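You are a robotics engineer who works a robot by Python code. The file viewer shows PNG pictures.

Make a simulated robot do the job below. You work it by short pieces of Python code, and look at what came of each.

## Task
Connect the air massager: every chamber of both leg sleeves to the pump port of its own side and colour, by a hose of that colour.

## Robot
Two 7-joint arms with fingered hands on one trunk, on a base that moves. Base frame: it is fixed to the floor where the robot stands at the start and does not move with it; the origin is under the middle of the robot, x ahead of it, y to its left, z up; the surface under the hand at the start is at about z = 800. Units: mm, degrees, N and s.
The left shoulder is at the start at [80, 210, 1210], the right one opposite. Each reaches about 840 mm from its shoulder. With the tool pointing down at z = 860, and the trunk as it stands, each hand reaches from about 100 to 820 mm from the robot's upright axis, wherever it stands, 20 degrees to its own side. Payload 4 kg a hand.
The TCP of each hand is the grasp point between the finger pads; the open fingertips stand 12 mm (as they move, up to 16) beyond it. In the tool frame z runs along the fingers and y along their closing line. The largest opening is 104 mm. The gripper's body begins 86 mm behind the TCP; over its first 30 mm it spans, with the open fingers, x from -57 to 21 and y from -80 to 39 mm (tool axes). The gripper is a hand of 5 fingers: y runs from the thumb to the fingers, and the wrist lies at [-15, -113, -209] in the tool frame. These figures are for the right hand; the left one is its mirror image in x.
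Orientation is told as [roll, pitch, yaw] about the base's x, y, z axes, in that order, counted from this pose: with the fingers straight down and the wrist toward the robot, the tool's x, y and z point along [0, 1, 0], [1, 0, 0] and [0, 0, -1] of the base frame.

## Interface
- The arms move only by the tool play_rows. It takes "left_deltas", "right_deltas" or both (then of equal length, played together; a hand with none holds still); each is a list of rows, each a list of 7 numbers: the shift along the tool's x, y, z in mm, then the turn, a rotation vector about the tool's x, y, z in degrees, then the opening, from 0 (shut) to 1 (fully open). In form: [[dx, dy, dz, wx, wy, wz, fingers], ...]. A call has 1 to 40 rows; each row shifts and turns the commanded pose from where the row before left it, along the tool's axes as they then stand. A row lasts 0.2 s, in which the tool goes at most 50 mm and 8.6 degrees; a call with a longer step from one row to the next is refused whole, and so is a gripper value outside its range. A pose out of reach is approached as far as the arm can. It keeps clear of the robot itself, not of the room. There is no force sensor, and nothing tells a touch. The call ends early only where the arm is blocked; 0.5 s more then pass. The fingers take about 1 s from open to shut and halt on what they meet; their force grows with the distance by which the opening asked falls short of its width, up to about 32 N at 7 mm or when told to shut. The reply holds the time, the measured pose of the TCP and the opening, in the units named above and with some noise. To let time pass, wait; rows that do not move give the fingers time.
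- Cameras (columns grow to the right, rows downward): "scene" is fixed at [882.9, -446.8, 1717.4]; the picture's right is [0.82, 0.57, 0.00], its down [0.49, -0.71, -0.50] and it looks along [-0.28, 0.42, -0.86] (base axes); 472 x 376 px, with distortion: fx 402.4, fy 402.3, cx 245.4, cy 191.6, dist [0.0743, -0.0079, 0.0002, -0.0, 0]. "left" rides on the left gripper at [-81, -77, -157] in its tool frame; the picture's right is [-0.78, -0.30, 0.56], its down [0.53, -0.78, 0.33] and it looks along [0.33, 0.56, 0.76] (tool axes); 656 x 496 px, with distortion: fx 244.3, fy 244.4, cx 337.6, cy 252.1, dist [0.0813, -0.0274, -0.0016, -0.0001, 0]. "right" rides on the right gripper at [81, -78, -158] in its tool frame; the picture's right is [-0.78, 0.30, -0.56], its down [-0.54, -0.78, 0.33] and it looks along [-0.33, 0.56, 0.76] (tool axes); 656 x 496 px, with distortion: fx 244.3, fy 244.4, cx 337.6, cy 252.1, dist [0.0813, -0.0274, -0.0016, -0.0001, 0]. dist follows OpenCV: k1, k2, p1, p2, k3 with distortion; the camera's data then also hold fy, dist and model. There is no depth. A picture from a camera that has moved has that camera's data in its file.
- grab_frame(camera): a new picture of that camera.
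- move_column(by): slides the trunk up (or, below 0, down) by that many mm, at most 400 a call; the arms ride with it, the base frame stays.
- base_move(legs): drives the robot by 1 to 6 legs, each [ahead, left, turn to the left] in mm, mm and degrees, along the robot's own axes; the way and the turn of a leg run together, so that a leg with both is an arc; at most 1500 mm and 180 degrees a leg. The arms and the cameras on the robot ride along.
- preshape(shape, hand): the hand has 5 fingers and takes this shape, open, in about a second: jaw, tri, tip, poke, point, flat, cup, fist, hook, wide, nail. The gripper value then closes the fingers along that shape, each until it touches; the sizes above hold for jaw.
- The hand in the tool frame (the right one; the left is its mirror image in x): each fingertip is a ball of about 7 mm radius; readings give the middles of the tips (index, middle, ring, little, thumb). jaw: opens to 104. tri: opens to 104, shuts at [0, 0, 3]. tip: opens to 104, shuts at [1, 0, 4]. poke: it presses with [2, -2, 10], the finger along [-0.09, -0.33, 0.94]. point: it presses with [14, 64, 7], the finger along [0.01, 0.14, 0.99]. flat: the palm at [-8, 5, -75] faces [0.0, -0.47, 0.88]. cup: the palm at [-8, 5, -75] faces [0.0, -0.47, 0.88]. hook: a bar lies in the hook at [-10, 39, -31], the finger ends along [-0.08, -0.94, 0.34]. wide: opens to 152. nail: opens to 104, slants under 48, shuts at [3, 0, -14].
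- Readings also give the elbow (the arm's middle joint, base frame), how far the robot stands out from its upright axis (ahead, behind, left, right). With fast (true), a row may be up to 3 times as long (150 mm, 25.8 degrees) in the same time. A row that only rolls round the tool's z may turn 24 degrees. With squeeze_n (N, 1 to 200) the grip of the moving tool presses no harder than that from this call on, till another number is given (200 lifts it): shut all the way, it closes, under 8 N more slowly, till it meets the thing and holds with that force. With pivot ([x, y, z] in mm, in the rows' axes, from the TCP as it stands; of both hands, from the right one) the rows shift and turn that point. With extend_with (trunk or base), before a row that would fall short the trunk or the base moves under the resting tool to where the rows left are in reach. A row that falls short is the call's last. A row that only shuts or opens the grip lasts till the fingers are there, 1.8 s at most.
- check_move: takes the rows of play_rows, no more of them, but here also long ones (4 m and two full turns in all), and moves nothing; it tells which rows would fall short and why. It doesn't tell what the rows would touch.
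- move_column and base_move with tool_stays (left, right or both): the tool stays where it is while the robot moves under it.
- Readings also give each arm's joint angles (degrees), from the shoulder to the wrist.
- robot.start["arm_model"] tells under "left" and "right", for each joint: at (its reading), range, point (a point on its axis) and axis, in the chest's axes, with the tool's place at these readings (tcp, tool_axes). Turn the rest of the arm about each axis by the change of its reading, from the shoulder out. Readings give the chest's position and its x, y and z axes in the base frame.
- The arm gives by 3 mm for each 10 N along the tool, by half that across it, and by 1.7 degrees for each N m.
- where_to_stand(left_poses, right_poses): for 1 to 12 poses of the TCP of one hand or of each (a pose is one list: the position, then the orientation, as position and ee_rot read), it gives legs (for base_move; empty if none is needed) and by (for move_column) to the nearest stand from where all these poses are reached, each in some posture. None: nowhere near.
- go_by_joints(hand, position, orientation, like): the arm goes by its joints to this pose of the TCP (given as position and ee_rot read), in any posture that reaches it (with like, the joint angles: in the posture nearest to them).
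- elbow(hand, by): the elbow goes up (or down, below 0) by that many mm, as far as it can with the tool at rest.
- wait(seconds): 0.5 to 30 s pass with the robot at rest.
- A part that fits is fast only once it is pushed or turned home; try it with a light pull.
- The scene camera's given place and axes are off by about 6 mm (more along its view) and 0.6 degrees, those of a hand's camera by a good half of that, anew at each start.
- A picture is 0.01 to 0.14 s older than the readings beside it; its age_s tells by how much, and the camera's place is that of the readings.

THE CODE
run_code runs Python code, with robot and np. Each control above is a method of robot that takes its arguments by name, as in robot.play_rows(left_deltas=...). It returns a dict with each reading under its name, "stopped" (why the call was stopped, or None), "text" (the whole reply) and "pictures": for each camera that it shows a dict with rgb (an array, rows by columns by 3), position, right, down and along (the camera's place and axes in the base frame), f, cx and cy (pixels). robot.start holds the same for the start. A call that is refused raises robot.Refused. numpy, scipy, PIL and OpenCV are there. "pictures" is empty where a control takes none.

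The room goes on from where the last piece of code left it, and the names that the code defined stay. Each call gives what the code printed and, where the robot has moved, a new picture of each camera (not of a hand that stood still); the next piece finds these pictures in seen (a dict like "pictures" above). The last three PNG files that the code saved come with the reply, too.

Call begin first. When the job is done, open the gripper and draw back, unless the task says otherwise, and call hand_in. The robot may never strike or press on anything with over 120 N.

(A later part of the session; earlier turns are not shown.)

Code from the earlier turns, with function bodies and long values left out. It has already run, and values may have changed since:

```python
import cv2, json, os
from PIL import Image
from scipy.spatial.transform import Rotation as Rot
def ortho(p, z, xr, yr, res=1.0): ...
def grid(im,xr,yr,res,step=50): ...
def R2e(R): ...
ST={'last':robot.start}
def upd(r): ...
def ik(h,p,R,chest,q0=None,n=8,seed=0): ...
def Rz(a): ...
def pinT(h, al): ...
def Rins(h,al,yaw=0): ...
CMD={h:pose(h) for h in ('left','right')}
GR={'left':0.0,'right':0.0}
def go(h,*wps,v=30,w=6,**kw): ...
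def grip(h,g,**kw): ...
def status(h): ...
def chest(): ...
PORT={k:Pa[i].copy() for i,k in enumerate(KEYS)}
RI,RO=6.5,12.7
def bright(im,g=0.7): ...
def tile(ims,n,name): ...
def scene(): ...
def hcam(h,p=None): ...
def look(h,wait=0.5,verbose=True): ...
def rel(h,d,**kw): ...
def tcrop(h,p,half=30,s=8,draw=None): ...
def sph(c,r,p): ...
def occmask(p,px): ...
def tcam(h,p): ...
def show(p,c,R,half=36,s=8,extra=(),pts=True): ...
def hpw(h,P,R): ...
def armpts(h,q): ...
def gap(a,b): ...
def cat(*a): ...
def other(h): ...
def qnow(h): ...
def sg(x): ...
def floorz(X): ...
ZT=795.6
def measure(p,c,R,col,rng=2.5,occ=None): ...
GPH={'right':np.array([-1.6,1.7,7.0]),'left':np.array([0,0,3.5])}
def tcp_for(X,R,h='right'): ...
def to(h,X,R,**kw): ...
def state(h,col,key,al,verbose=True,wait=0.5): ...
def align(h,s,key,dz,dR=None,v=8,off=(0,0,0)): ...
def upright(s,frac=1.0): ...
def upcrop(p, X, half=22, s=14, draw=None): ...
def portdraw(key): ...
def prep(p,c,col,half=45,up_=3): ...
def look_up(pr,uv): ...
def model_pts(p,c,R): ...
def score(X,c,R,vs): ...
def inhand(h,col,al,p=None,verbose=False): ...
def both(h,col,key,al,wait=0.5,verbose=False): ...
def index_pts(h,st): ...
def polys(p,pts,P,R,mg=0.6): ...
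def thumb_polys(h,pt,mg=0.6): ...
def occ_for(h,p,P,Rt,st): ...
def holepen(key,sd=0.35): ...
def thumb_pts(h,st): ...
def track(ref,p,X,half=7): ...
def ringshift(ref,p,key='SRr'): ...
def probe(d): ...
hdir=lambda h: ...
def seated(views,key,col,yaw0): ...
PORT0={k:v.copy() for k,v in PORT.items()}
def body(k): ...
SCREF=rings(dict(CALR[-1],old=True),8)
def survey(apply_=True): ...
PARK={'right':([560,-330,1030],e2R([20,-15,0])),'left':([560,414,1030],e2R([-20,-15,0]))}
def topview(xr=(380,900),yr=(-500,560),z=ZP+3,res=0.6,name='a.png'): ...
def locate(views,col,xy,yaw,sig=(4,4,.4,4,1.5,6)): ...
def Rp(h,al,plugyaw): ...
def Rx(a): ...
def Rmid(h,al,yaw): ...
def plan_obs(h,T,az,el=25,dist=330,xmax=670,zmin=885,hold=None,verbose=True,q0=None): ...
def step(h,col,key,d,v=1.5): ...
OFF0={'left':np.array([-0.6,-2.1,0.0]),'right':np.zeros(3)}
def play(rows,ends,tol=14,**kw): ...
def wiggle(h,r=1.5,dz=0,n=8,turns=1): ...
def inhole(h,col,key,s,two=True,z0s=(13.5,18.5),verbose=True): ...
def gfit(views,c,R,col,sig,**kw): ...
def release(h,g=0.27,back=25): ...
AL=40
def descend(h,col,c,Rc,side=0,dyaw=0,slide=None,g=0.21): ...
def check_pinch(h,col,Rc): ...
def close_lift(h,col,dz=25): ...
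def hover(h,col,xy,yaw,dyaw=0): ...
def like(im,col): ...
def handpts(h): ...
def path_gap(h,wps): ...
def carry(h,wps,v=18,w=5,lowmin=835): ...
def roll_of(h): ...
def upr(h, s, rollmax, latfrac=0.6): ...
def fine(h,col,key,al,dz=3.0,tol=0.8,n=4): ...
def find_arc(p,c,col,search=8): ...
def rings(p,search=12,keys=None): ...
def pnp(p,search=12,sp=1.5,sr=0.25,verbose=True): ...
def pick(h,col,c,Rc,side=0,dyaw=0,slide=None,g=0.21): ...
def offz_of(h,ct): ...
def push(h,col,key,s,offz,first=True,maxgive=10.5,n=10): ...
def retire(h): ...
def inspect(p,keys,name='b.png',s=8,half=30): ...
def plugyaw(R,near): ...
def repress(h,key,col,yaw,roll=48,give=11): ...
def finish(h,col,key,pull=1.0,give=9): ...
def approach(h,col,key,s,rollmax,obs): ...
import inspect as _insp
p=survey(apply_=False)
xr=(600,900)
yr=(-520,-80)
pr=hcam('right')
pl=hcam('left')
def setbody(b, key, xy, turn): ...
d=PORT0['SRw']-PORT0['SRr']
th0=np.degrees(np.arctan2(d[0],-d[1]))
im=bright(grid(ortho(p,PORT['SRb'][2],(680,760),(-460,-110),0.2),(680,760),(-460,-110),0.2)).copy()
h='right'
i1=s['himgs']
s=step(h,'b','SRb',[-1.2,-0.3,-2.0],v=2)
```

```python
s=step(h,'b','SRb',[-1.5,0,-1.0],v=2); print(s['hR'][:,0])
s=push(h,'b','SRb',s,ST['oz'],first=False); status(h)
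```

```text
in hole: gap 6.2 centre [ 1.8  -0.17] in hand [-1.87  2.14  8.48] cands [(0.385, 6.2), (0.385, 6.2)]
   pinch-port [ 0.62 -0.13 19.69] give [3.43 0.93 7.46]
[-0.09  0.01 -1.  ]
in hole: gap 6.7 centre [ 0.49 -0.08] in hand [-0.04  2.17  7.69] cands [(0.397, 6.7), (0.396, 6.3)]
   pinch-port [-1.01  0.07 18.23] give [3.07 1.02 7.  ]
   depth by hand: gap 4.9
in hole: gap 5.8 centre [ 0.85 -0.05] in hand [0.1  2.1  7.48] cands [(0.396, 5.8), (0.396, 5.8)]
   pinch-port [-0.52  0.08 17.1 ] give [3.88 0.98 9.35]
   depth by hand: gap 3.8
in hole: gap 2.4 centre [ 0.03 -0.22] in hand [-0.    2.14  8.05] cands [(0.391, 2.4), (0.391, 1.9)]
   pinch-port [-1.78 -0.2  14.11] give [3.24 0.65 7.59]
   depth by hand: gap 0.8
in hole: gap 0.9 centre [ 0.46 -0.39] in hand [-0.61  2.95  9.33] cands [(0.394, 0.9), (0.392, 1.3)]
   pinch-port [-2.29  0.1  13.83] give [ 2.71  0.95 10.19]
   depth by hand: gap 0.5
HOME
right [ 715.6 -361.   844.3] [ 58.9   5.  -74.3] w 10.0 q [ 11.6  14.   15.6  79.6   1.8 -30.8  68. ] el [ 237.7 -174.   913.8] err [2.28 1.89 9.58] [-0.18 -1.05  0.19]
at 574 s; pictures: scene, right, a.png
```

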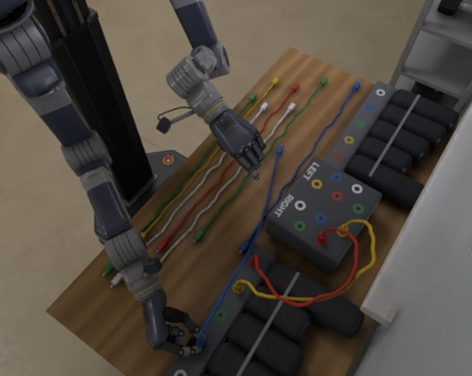

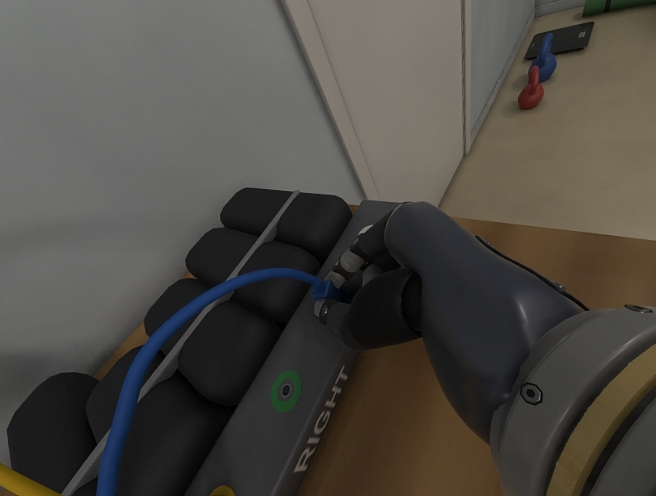

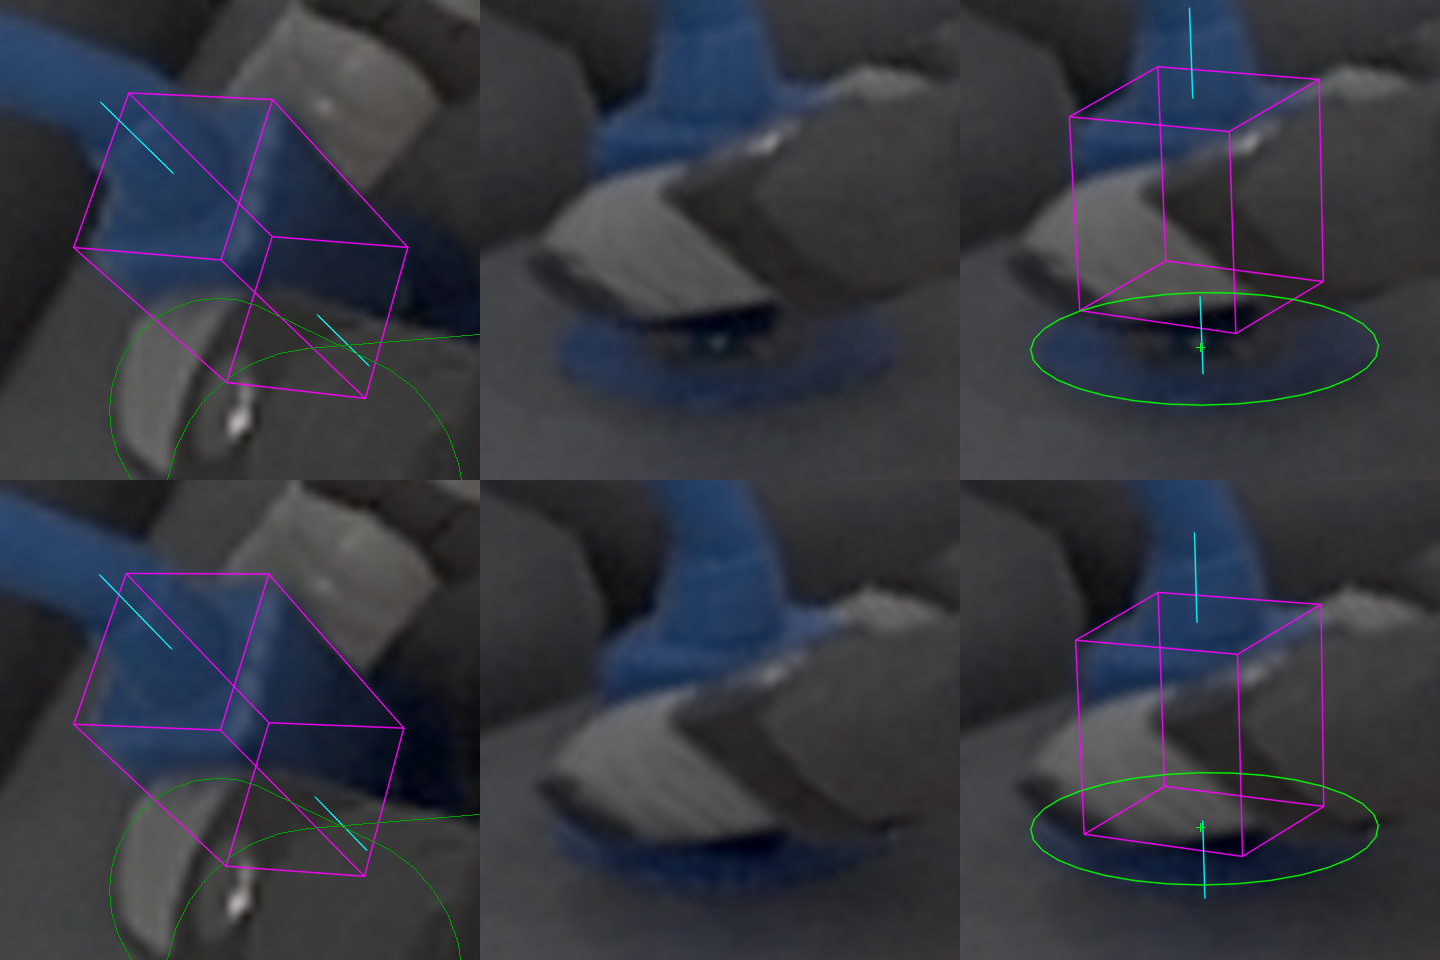

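```python
rel(h,[2.0,0.6,0],v=2)
finish(h,'b','SRb'); status(h); p=survey()
```

```text
press 13.1/9.4  pull 15.2/0.2  press 12.9/8.8 (pinch height/give)
pnp right SRg SRy~ SRb~ SRw~ shift [-0.66 -0.47 -0.31] rot [ 0.03  0.12 -0.03] rms 0.07
right true tcp [ 646.62 -383.44  901.02] [ 57.65   5.5  -74.46] off [-2.44  1.44 -0.96]
pnp left PRg SLr SLy SRg SRw PRr~ PRb~ PRw~ SRr~ SRy~ SRb~ shift [-2.3  -2.34 -0.66] rot [-0.07  0.1   0.02] rms 0.22
left true tcp [616.48 -29.89 973.08] [ 16.42 -26.08 -26.38] off [-1.35 -4.35  0.48]
SRb gap 1.6 centre [ 0.23 -0.04] axis [-0.02 -0.   -1.  ] score 0.4
right [ 647.7 -382.9  901.6] [ 57.8   5.7 -74.4] w 27.7 q [ 16.9   7.9  17.6  98.7  11.  -46.2  59.1] el [ 207.4 -167.5  909.2] err [-1.36  1.98 -0.38] [0.2  0.19 0.2 ]
P PLw(-0.1,-0.1) PLg(-0.1,-0.1) PLr(-0.1,-0.0) PLb(-0.1,-0.1) PLy(-0.0,-0.1) PRb(-0.1,0.0) PRg(-0.2,0.0) PRw(-0.1,-0.0)
SL SLw(-0.0,-0.1)
SR SRg(-4.6,-3.4)
at 584 s; pictures: scene, right, b.png
```

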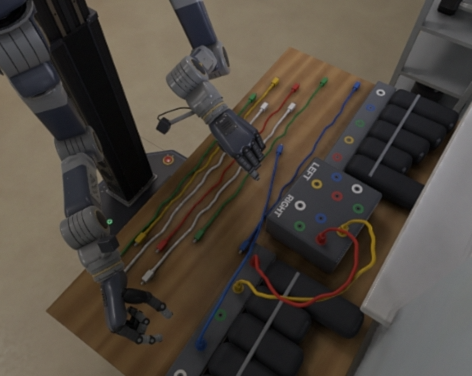

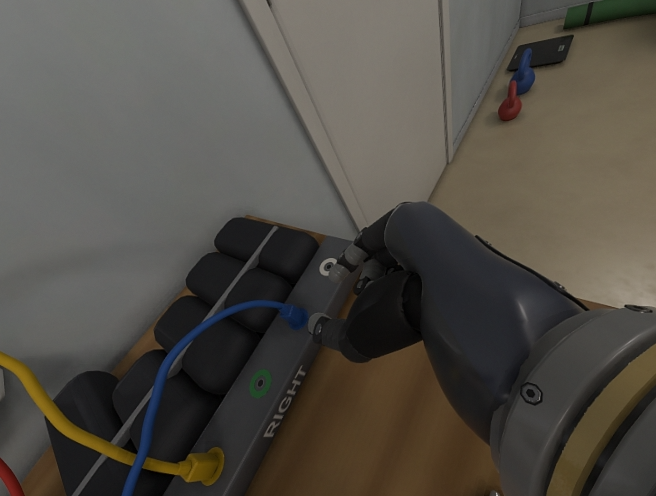

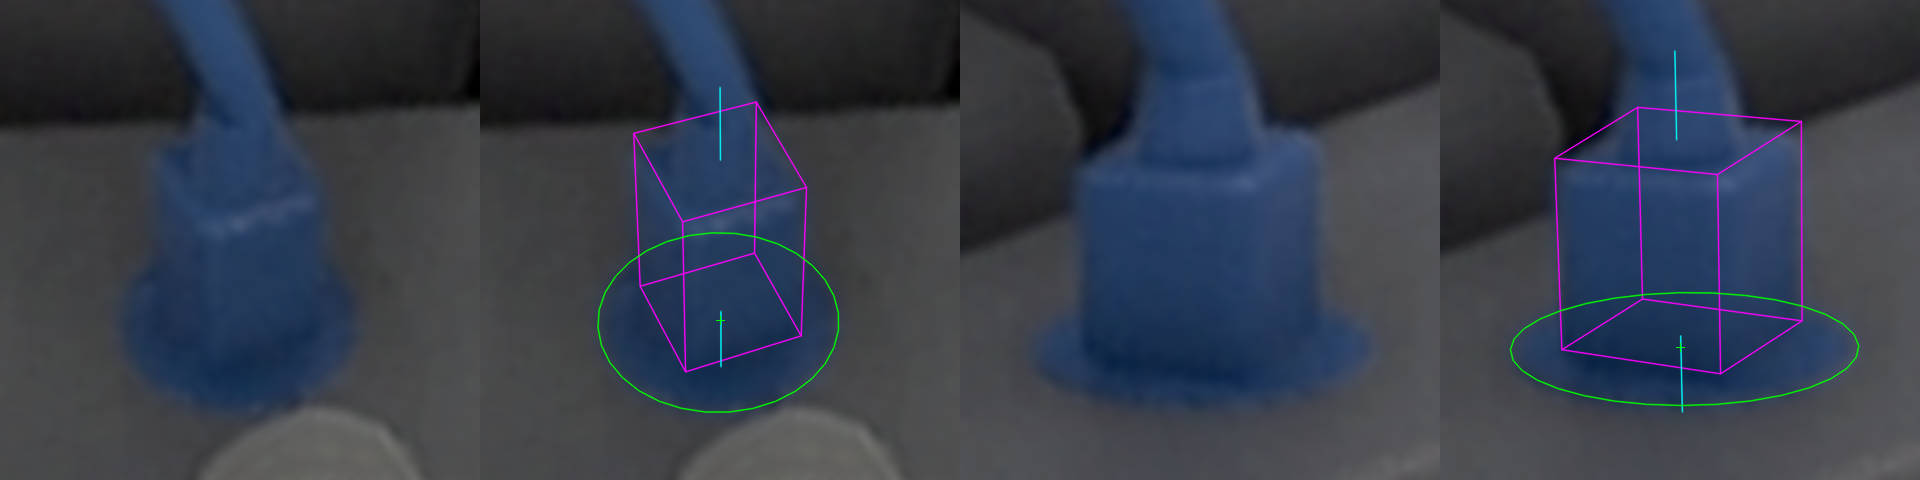

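```python
setbody('SR','SRg',PORT0['SRg'][:2]+[-4.6,-3.4],0.0)
print(PARK)
W=[([560,-330,1000],Rins('right',40,-20))]
print(path_gap('right',W)); go('right',*W,v=30); status('right')
W=[([560,250,1020],Rins('left',20,0))]
print(path_gap('left',W)); go('left',*W,v=30); status('left')
p=topview(xr=(380,900),yr=(-500,560))
```

```text
{'right': ([560, -330, 1030], array([[-0.09,  0.97,  0.24],
       [ 0.94,  0.  ,  0.34],
       [ 0.33,  0.26, -0.91]])), 'left': ([560, 414, 1030], array([[ 0.09,  0.97,  0.24],
       [ 0.94, -0.  , -0.34],
       [-0.33,  0.26, -0.91]]))}
(185, 911)
right [ 561.6 -328.5  999.6] [ 40.2   0.2 -20. ] w 27.7 q [  36.8   29.7   16.8  103.4   43.5 -107.2    4.1] el [ 296.1 -243.7  940.1] err [ 1.6  1.5 -0.4] [ 0.26  0.12 -0.  ]
(155, 1019)
left [ 561.4  249.9 1021.4] [-20.4  -0.2  -0.4] w 29.4 q [  22.4   31.6   -4.5  118.2   32.1 -112.5   11.2] el [316.1 308.1 942.7] err [ 1.4 -0.1  1.4] [-0.4 -0.2 -0.4]
at 590 s; pictures: scene, right, left, a.png
```

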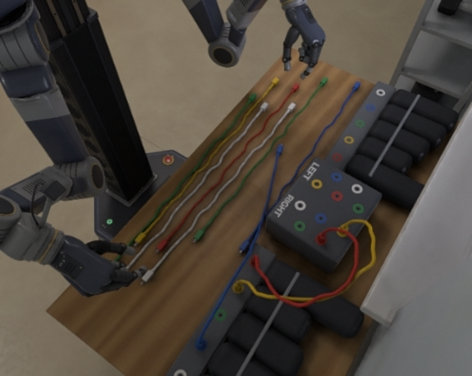

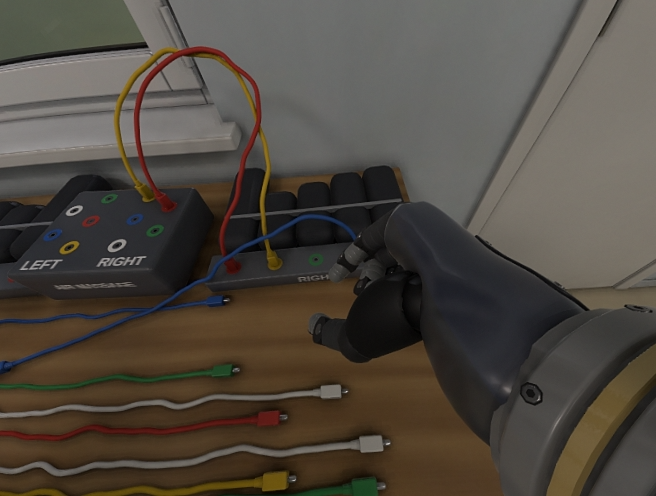

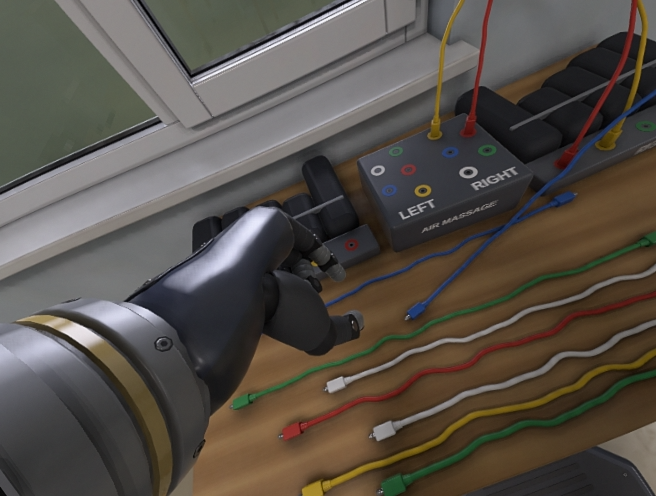

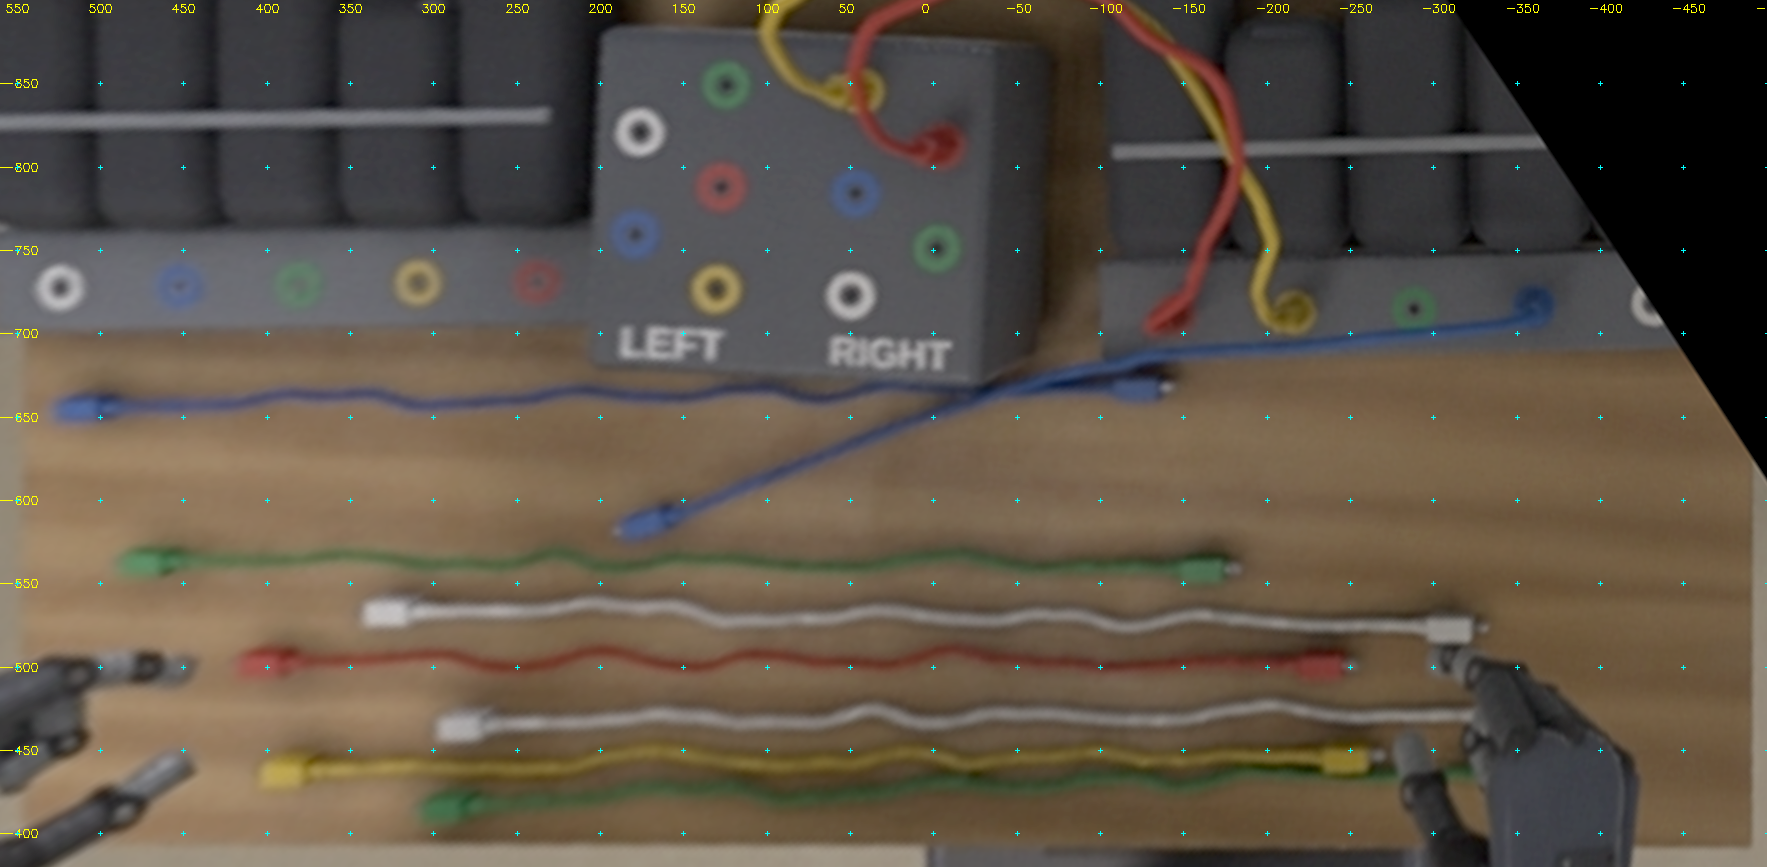

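```python
h='left'
c,Rc=hover(h,'b',(586,173),107)
```

```text
pnp left SLr~ shift [ 1.04 -1.47 -1.84] rot [0.29 0.23 0.07] rms 0.07
left true tcp [582.03 185.41 878.35] [49.79  0.15 16.63] off [ 3.59 -2.16 -0.48]
left [578.8 187.8 880.1] [50.1  0.  16.9] w 22.7 q [  -9.7   32.4  -41.1   76.9  -40.1 -115.4   28.3] el [337.1 239.  948.6] err [0.36 0.23 1.27] [ 0.1   0.03 -0.1 ]
plug [587.27 174.83 802.44] yaw 104.2 roll 1.3 pitch 0.3 (0.68, 0.0)
at 594 s; pictures: scene, left, a.png
```

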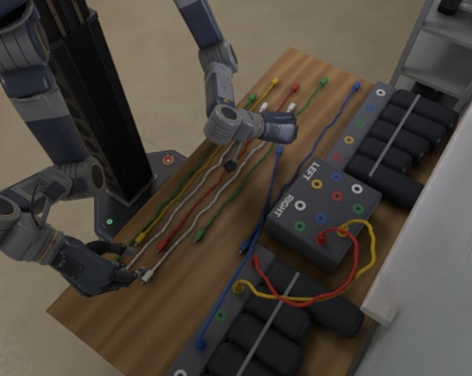

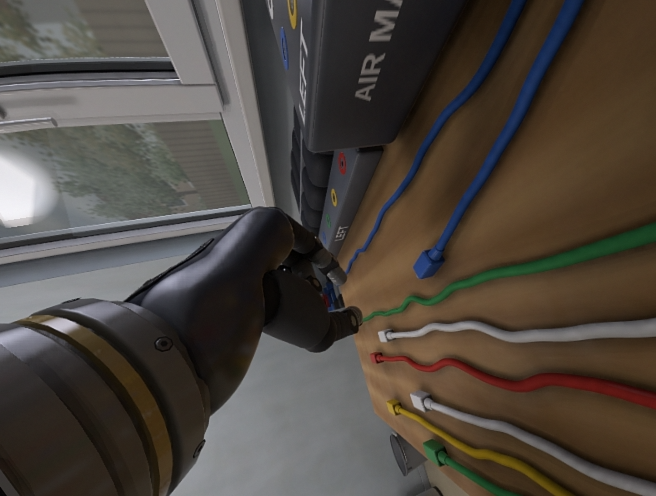

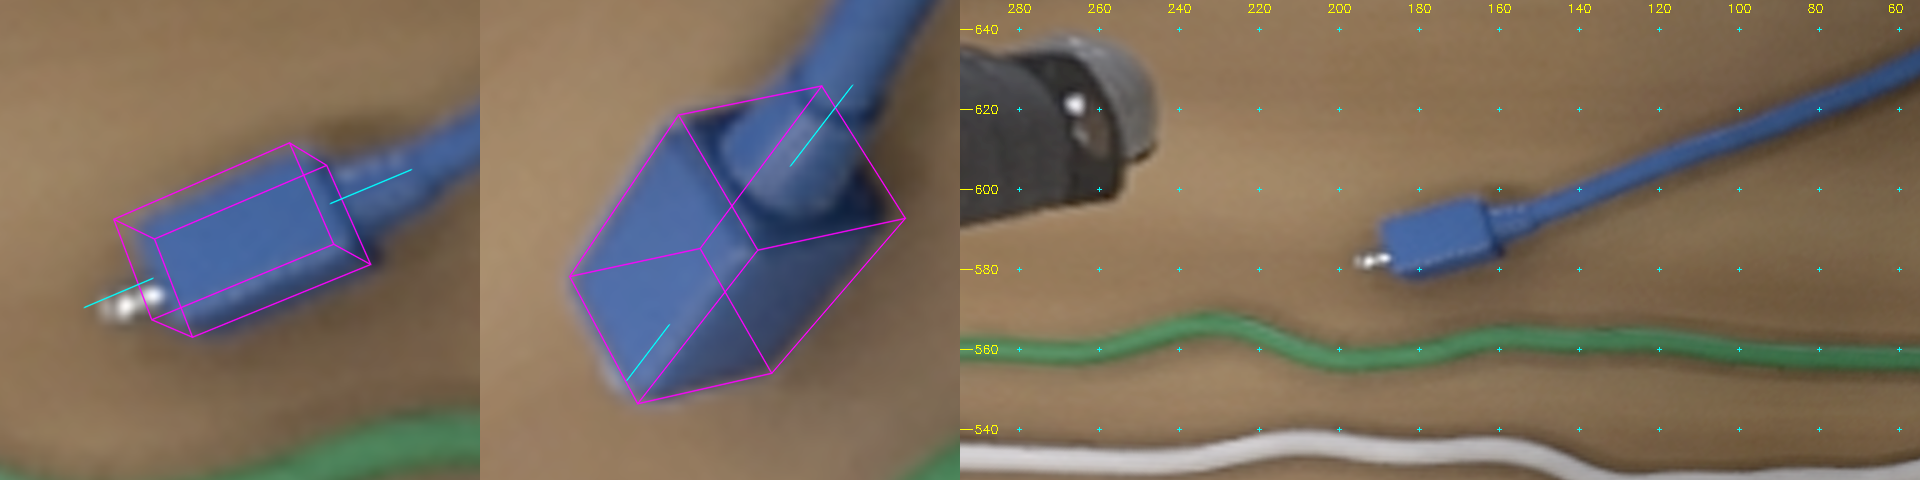

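```python
Rh=Rins('left',44,62); hold=(tcp_for(PORT['PRb']+[0,0,20],Rh,'left'),Rh)
Po,Ro=plan_obs('right',PORT['PRb']+[0,0,12],az=-135,el=18,dist=360,xmax=640,zmin=930,hold=hold)
print(path_gap('right',[(Po,Ro)]))
```

```text
obs right [ 611. -175.  946.] [ 54. -19.  -7.] q [ 23.   9.  10.  97.  68. -75. -15.] cost 7.2 dist 432 az -141 el 23 gap 120 low 928
(134, 950)
at 594 s; pictures: none, as the robot has not moved
```

```python
go('right',(Po,Ro),v=25); status('right')
h='left'
al=pick(h,'b',c,Rc,side=2.0); status(h)
```

```text
right [ 611.7 -175.2  944.5] [ 54.4 -18.4  -7.1] w 27.7 q [ 19.9   8.8  14.1  97.7  67.4 -75.1 -15.7] el [ 213.2 -176.9  911.5] err [ 0.81  0.27 -1.05] [ 0.05  0.14 -0.09]
plug from pinch (along, across, up) [ 4.86  0.15 -2.94] (0.65, 0.0) err [ 1.67 -0.84  2.16] [-0.14 -0.24  0.14]
plug from pinch (along, across, up) [ 3.97  0.04 -2.79] (0.68, 0.0) err [ 1.68 -2.53  3.29] [-0.17 -0.15  0.14]
held [-2.67  0.06  1.47] [38.9  -1.88] (0.51, 0.0) [-1.9, 11.0, 4.2] [-2.4, -11.9, 2.7]
left [588.1 172.1 829.5] [49.8 -0.1 14.3] w 6.7 q [ -13.    30.8  -40.5   68.5  -38.7 -108.3   35.3] el [328.1 231.7 947.9] err [ 2.08 -1.23 -1.61] [-0.17 -0.15  0.14]
at 606 s; pictures: scene, right, left, a.png
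```

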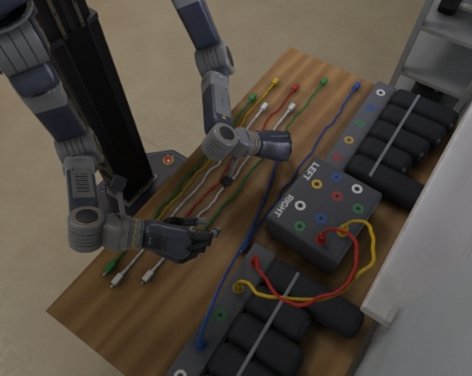

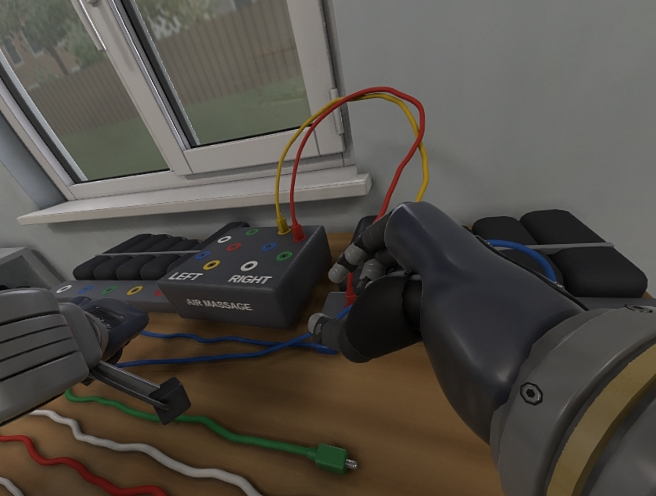

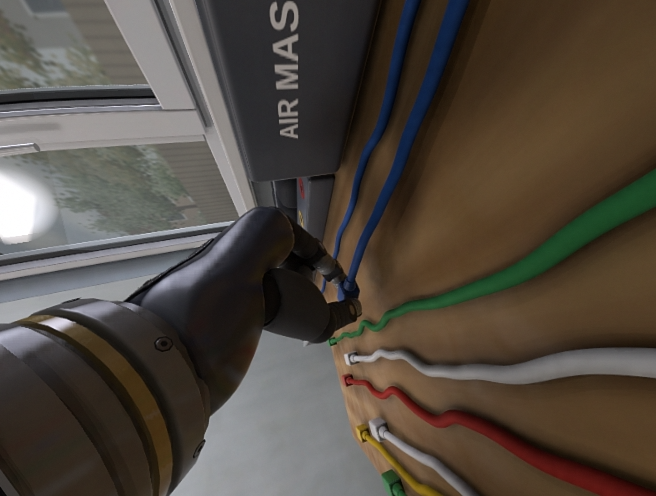

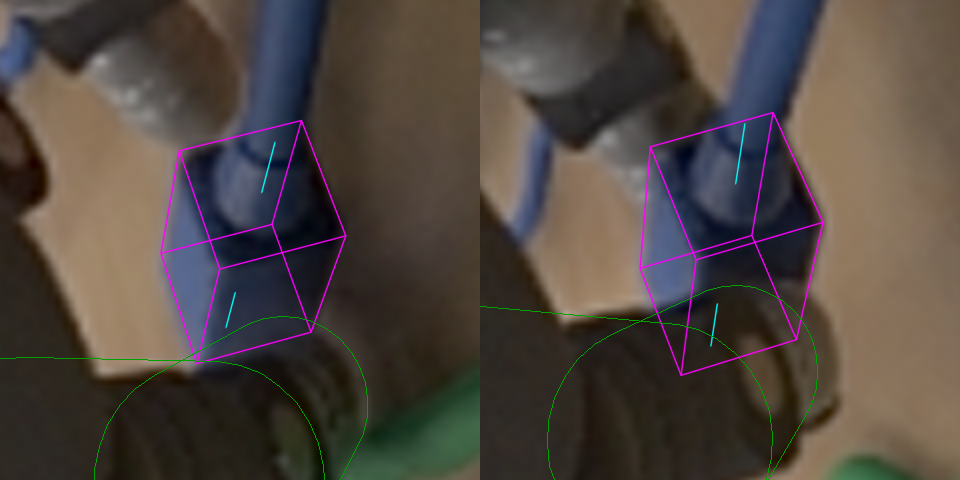

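```python
R=CMD[h][1]
carry(h,[((600,160,900),R),((665,110,1020),Rmid(h,42,60)),((745,10,1040),Rins(h,42,62)),((790,-5,970),Rins(h,42,62))])
s=state(h,'b','PRb',al+4); Image.fromarray(s['img']).save('a.png')
```

```text
path gap, low 71 852
left [787.2  -7.3 973.4] [-42.5  -0.3  61.9] w 5.8 q [-29.7  51.6 -11.   56.8 -36.6 -77.5 113.7] el [ 380.   142.8 1007.9] err [-0.14 -3.04 -0.49] [ 0.03 -0.58 -0.1 ]
pnp left PRw SLy SLg SLb SLw PRr~ shift [-0.71  0.48 -0.24] rot [-0.18 -0.08 -0.  ] rms 0.04
left true tcp [786.24  -8.34 972.29] [-42.31  -0.18  61.87] off [-1.1  -4.08 -1.61]
in hand [-1.88  0.63  5.91] [37.04 -1.87] n [] | tip-port [  0.42 -17.9   66.21] axis [ 0.07 -0.07 -1.  ] | err [-0.04 -2.74 -0.39] [ 0.12 -0.41 -0.2 ]
at 617 s; pictures: scene, left, a.png
```

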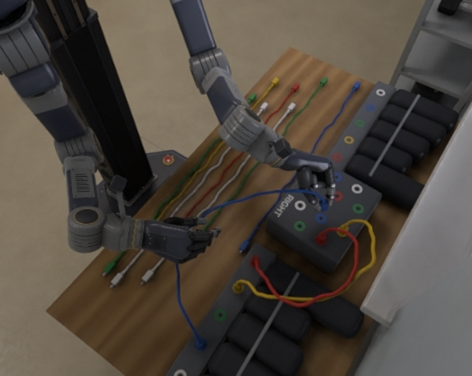

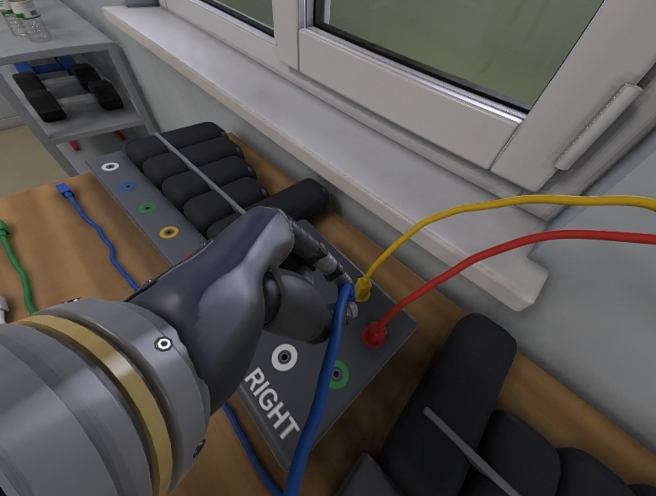

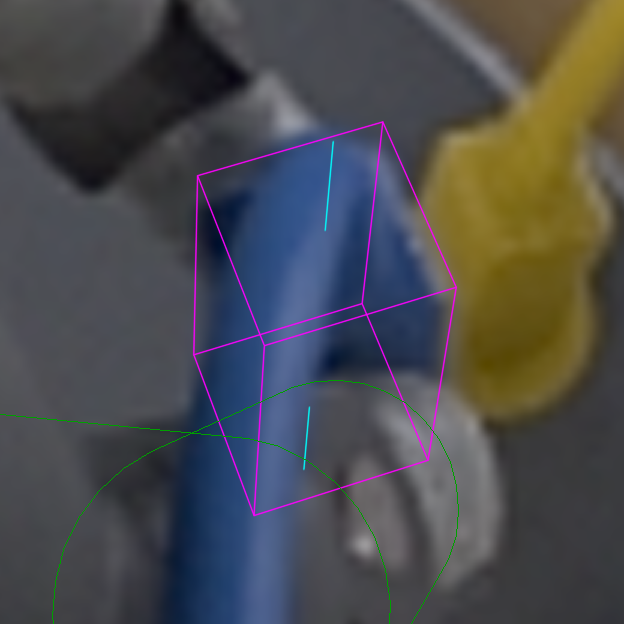

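```python
pr=hcam('right'); ps=scene()
a=bright(pr['rgb']); b=cv2.resize(bright(ps['rgb'][130:370,120:400]),None,fx=3,fy=3,interpolation=cv2.INTER_CUBIC)
Image.fromarray(cv2.resize(a,None,fx=1.5,fy=1.5)).save('a.png'); Image.fromarray(b).save('b.png')
```

```text
at 621 s; pictures: a.png, b.png
```

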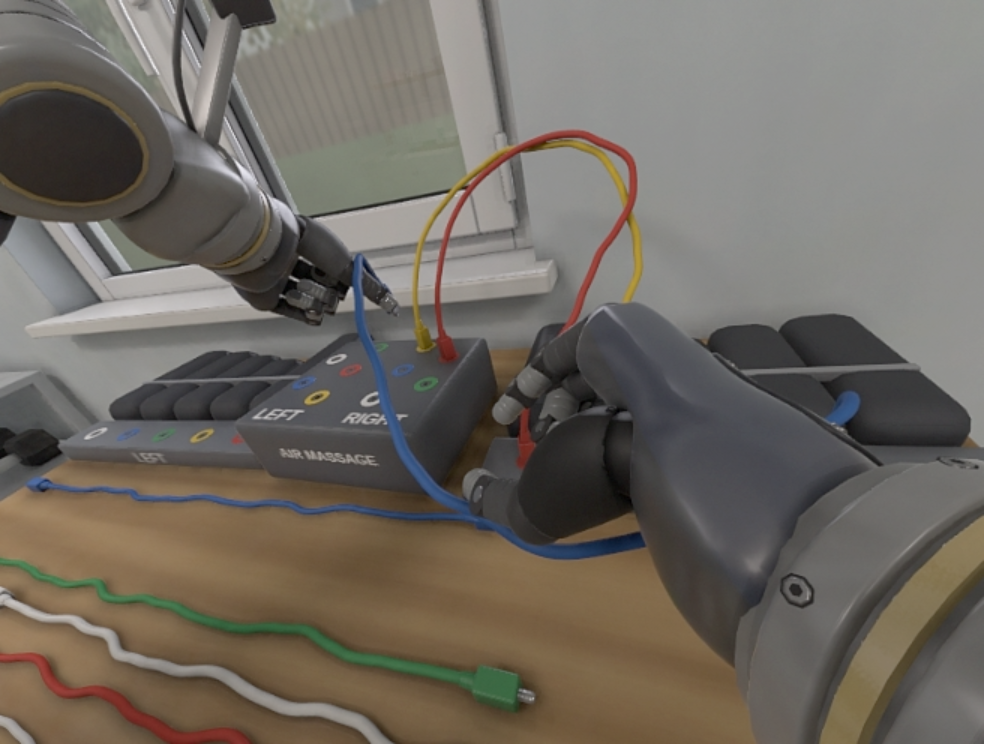

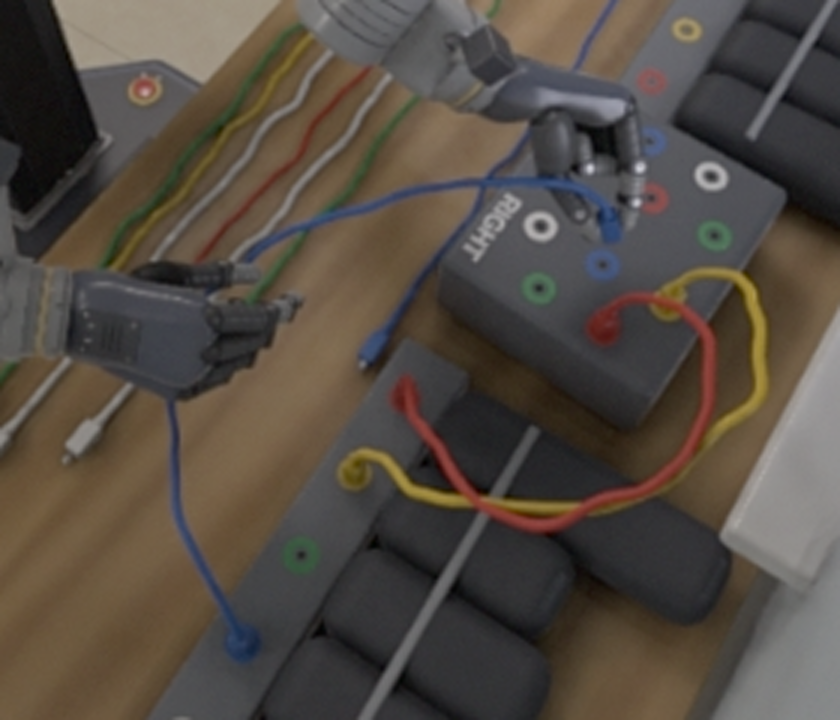

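```python
P0,R0=CMD['right']
W=[(P0+[-20,0,40],R0),(P0+[-130,-40,110],R0)]
print(path_gap('right',W)); go('right',*W,v=25); status('right'); upd(robot.wait(seconds=0.5))
```

```text
(123, 950)
!! far from the aim right [-1.79  1.97 -0.05] [ 52.66 -20.09   2.34]
right [ 479.1 -213.5 1055.5] [ 54.3 -18.3  -6.9] w 29.4 q [  34.7   11.    25.2  121.8   78.5 -106.2    2.4] el [ 223.7 -185.9  911.8] err [-1.79  1.97 -0.05] [ 52.66 -20.09   2.34]
at 627 s; pictures: scene, right
```

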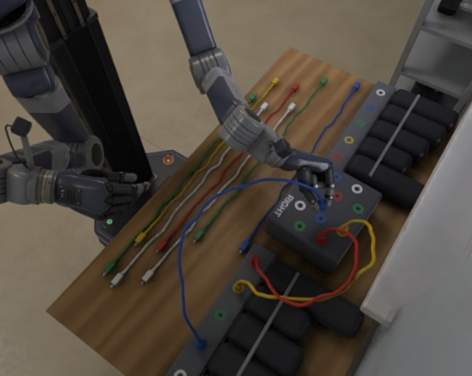

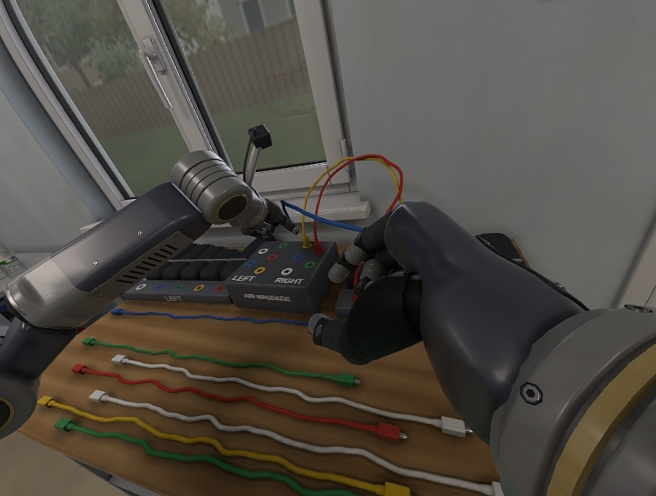

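```python
R0=np.array([[0,1,0],[1,0,0],[0,0,-1.]])
print(R2e(CMD['right'][1]),R2e(CMD['left'][1])); status('right'); status('left')
allsrc=''
for n,f in list(globals().items()):
    if callable(f) and getattr(f,'__module__',None) in (None,'__main__',__name__) and hasattr(f,'__code__'):
        try: allsrc+=' '.join(f.__code__.co_names)+' '
        except: pass
used=set(allsrc.split()); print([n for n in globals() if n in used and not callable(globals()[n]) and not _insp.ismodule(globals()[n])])
```

```text
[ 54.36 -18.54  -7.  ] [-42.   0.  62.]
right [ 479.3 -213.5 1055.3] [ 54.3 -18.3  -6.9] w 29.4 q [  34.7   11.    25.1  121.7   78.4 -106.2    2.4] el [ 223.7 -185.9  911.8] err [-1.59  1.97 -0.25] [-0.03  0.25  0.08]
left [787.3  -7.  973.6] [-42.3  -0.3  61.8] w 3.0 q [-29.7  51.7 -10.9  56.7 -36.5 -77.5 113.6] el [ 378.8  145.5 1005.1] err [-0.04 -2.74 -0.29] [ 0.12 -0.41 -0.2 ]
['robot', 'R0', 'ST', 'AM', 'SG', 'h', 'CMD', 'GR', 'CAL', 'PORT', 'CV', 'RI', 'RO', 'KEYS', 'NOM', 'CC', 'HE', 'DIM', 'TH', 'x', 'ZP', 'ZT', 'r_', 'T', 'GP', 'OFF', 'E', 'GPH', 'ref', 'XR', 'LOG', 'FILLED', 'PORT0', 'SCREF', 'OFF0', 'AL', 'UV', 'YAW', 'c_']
at 627 s; pictures: none, as the robot has not moved
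```

```python
pl=hcam('left'); pr=hcam('right'); f=ST['last']['left_fingertips']; print(f[0],f[4])
X=CMD['left'][0]+CMD['left'][1]@GPH['left']
tile([tcrop('left',pl,30,8),upcrop(pr,X,30,8),upcrop(scene(),X,20,12)],3,'a.png')
```

```text
[-0.4, 8.4, 3.8] [8.9, -12.1, 2.4]
at 627 s; pictures: a.png
```

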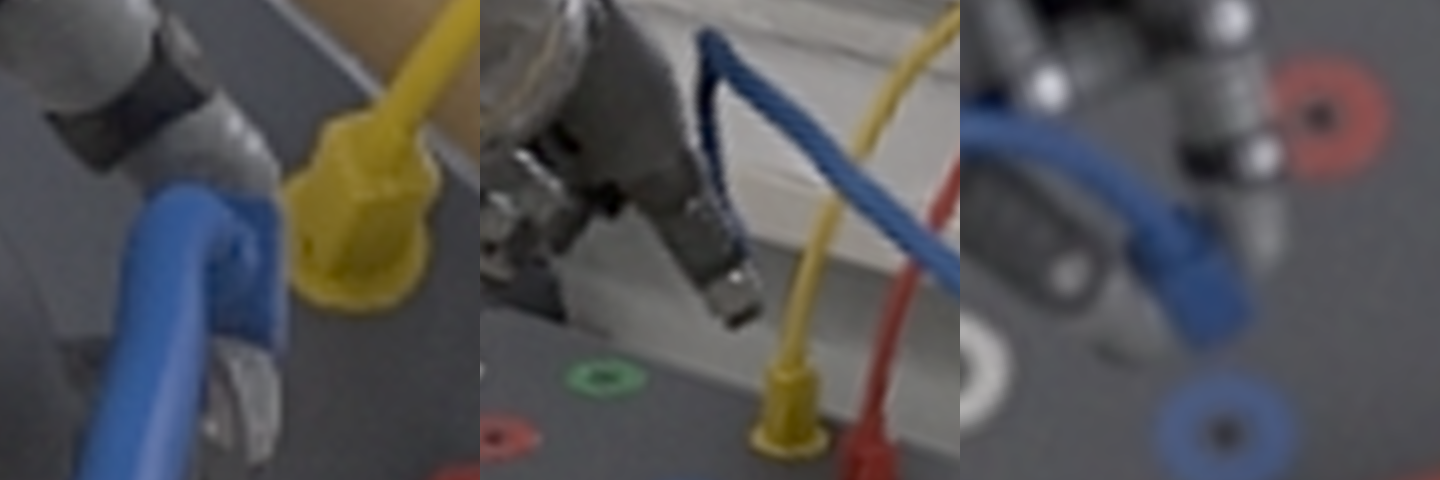

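```python
Rpk=Rp('left',AL,104)
carry(h,[((760,10,1000),Rins(h,42,62)),((670,100,1010),Rmid(h,42,60)),((612,160,880),Rpk)],v=28,w=8)
f=ST['last']['left_fingertips']; print(f[0],f[4])
pl=hcam('left'); Image.fromarray(tcrop('left',pl,30,8)).save('a.png')
```

```text
path gap, low 85 903
left [615.6 155.4 882.9] [50.1 -0.2 13.8] w 3.0 q [ -21.    36.7  -28.1   67.   -44.1 -108.9   26.6] el [345.8 200.2 961.1] err [ 3.22 -0.59  0.34] [ 0.15 -0.17 -0.2 ]
[-0.4, 8.4, 3.8] [7.3, -11.8, 3.7]
at 633 s; pictures: scene, left, a.png
```

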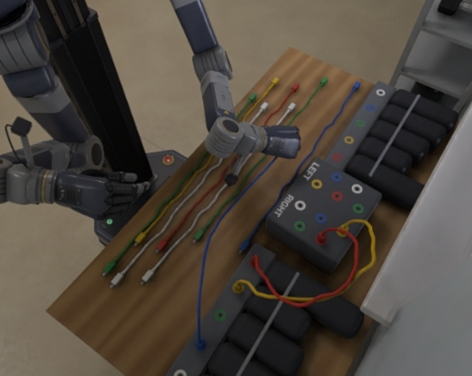

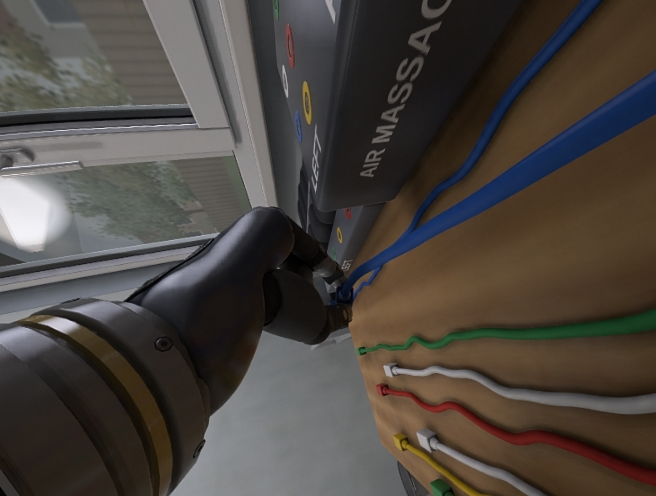

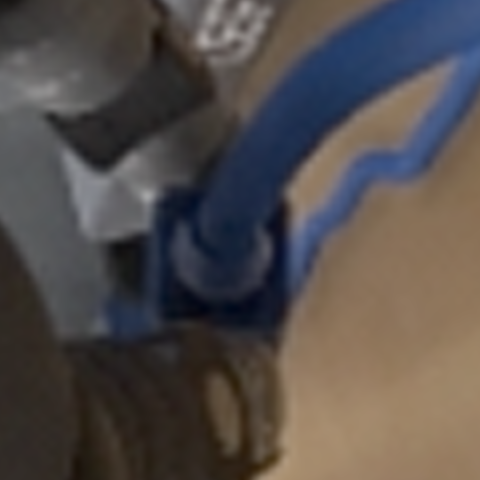

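```python
look(h,wait=0,verbose=False)
to(h,[612,165,ZT+11.5],Rpk,v=10)
grip(h,0.23); upd(robot.wait(seconds=0.5))
rel(h,[0,0,30],v=6); rel(h,[-3,14,42],v=15); GR[h]=0.21
p=look(h); ps=topview(xr=(500,780),yr=(-400,300),res=0.4)
```

```text
pnp: no rings
left true tcp [610.35 177.9  885.08] [49.94 -0.16 13.67] off [-0.13 -1.16  1.81]
at 640 s; pictures: scene, left, a.png
```

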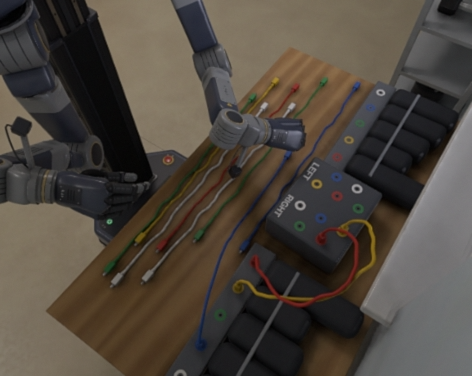

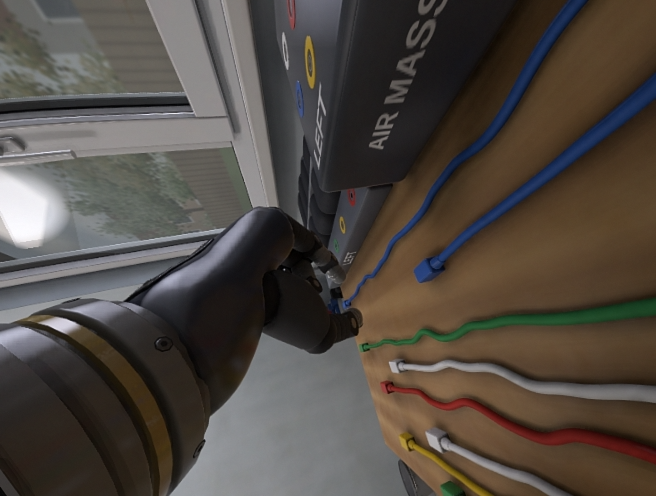

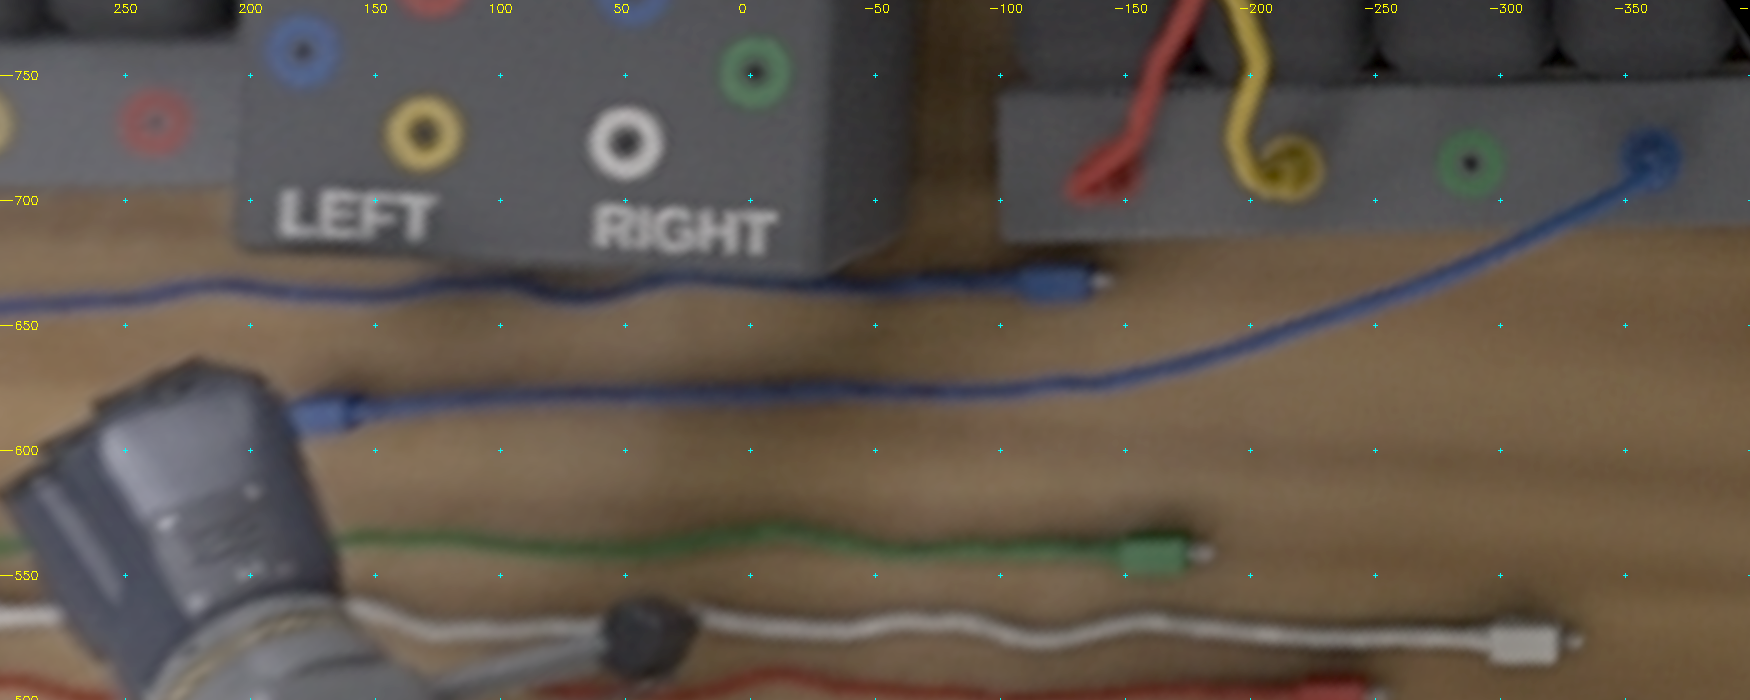

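```python
h='left'
def Rlean(h,roll,yaw,ax,ang): return Rot.from_rotvec(np.radians(ang)*np.array(ax,float)).as_matrix()@Rins(h,roll,yaw)
WPS=[((615,165,900),Rp(h,AL,96)),((680,120,1030),Rmid(h,42,60)),((790,90,1040),Rlean(h,28,62,[1,0,0],40)),((815,25,1000),Rins(h,25,62))]
q=qnow(h)
for X,R in WPS:
    r=ik(h,tcp_for(X,R,h),R,chest(),q0=q,n=1); q=r[0]; print(X,R2e(R).round(),'pin',(R@pinT(h,40)).round(2),q.round(),r[1:])
c,Rc=hover(h,'b',(614,169),96)
```

```text
(615, 165, 900) [50.  0.  6.] pin [-0.1   0.99 -0.  ] [-35.  31.  -3.  76. -58. -98.  12.] (np.float64(0.02976288798512207), np.float64(16.553486030378863), array([297.5 , 173.96, 941.64]))
(680, 120, 1030) [ 48. -60.   0.] pin [ 0.03  1.   -0.02] [ -40.   28.   -4.   73. -101.  -80.   59.] (np.float64(0.002592624864323361), np.float64(35.41227725198232), array([280.24, 173.67, 935.13]))
(790, 90, 1040) [ -6. -35.  55.] pin [-0.18  0.7  -0.69] [-44.  67.  29.  39. -96. -80.  81.] (np.float64(0.0019617866063357287), np.float64(34.742013705486684), array([ 370.84,   56.33, 1074.95]))
(815, 25, 1000) [-25.   0.  62.] pin [-0.23  0.12 -0.97] [-43.  75.  47.  36. -80. -72.  90.] (np.float64(0.001892874828102143), np.float64(33.50352391974068), array([ 385.96,   45.2 , 1120.95]))
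pnp left SLr~ shift [ 0.64 -1.11 -1.51] rot [0.21 0.2  0.02] rms 0.06
left true tcp [612.68 177.18 878.45] [49.99 -0.13  5.5 ] off [ 2.68 -3.89 -1.15]
left [610.7 180.1 880.2] [50.2 -0.2  5.7] w 23.1 q [ -15.    28.8  -30.5   78.4  -46.6 -102.5   18.8] el [312.7 227.1 939.4] err [ 0.69 -0.97  0.6 ] [ 0.22 -0.18 -0.3 ]
plug [614.83 173.76 802.73] yaw 93.6 roll 1.6 pitch -0.1 (0.68, 0.0)
at 645 s; pictures: scene, left, a.png
```

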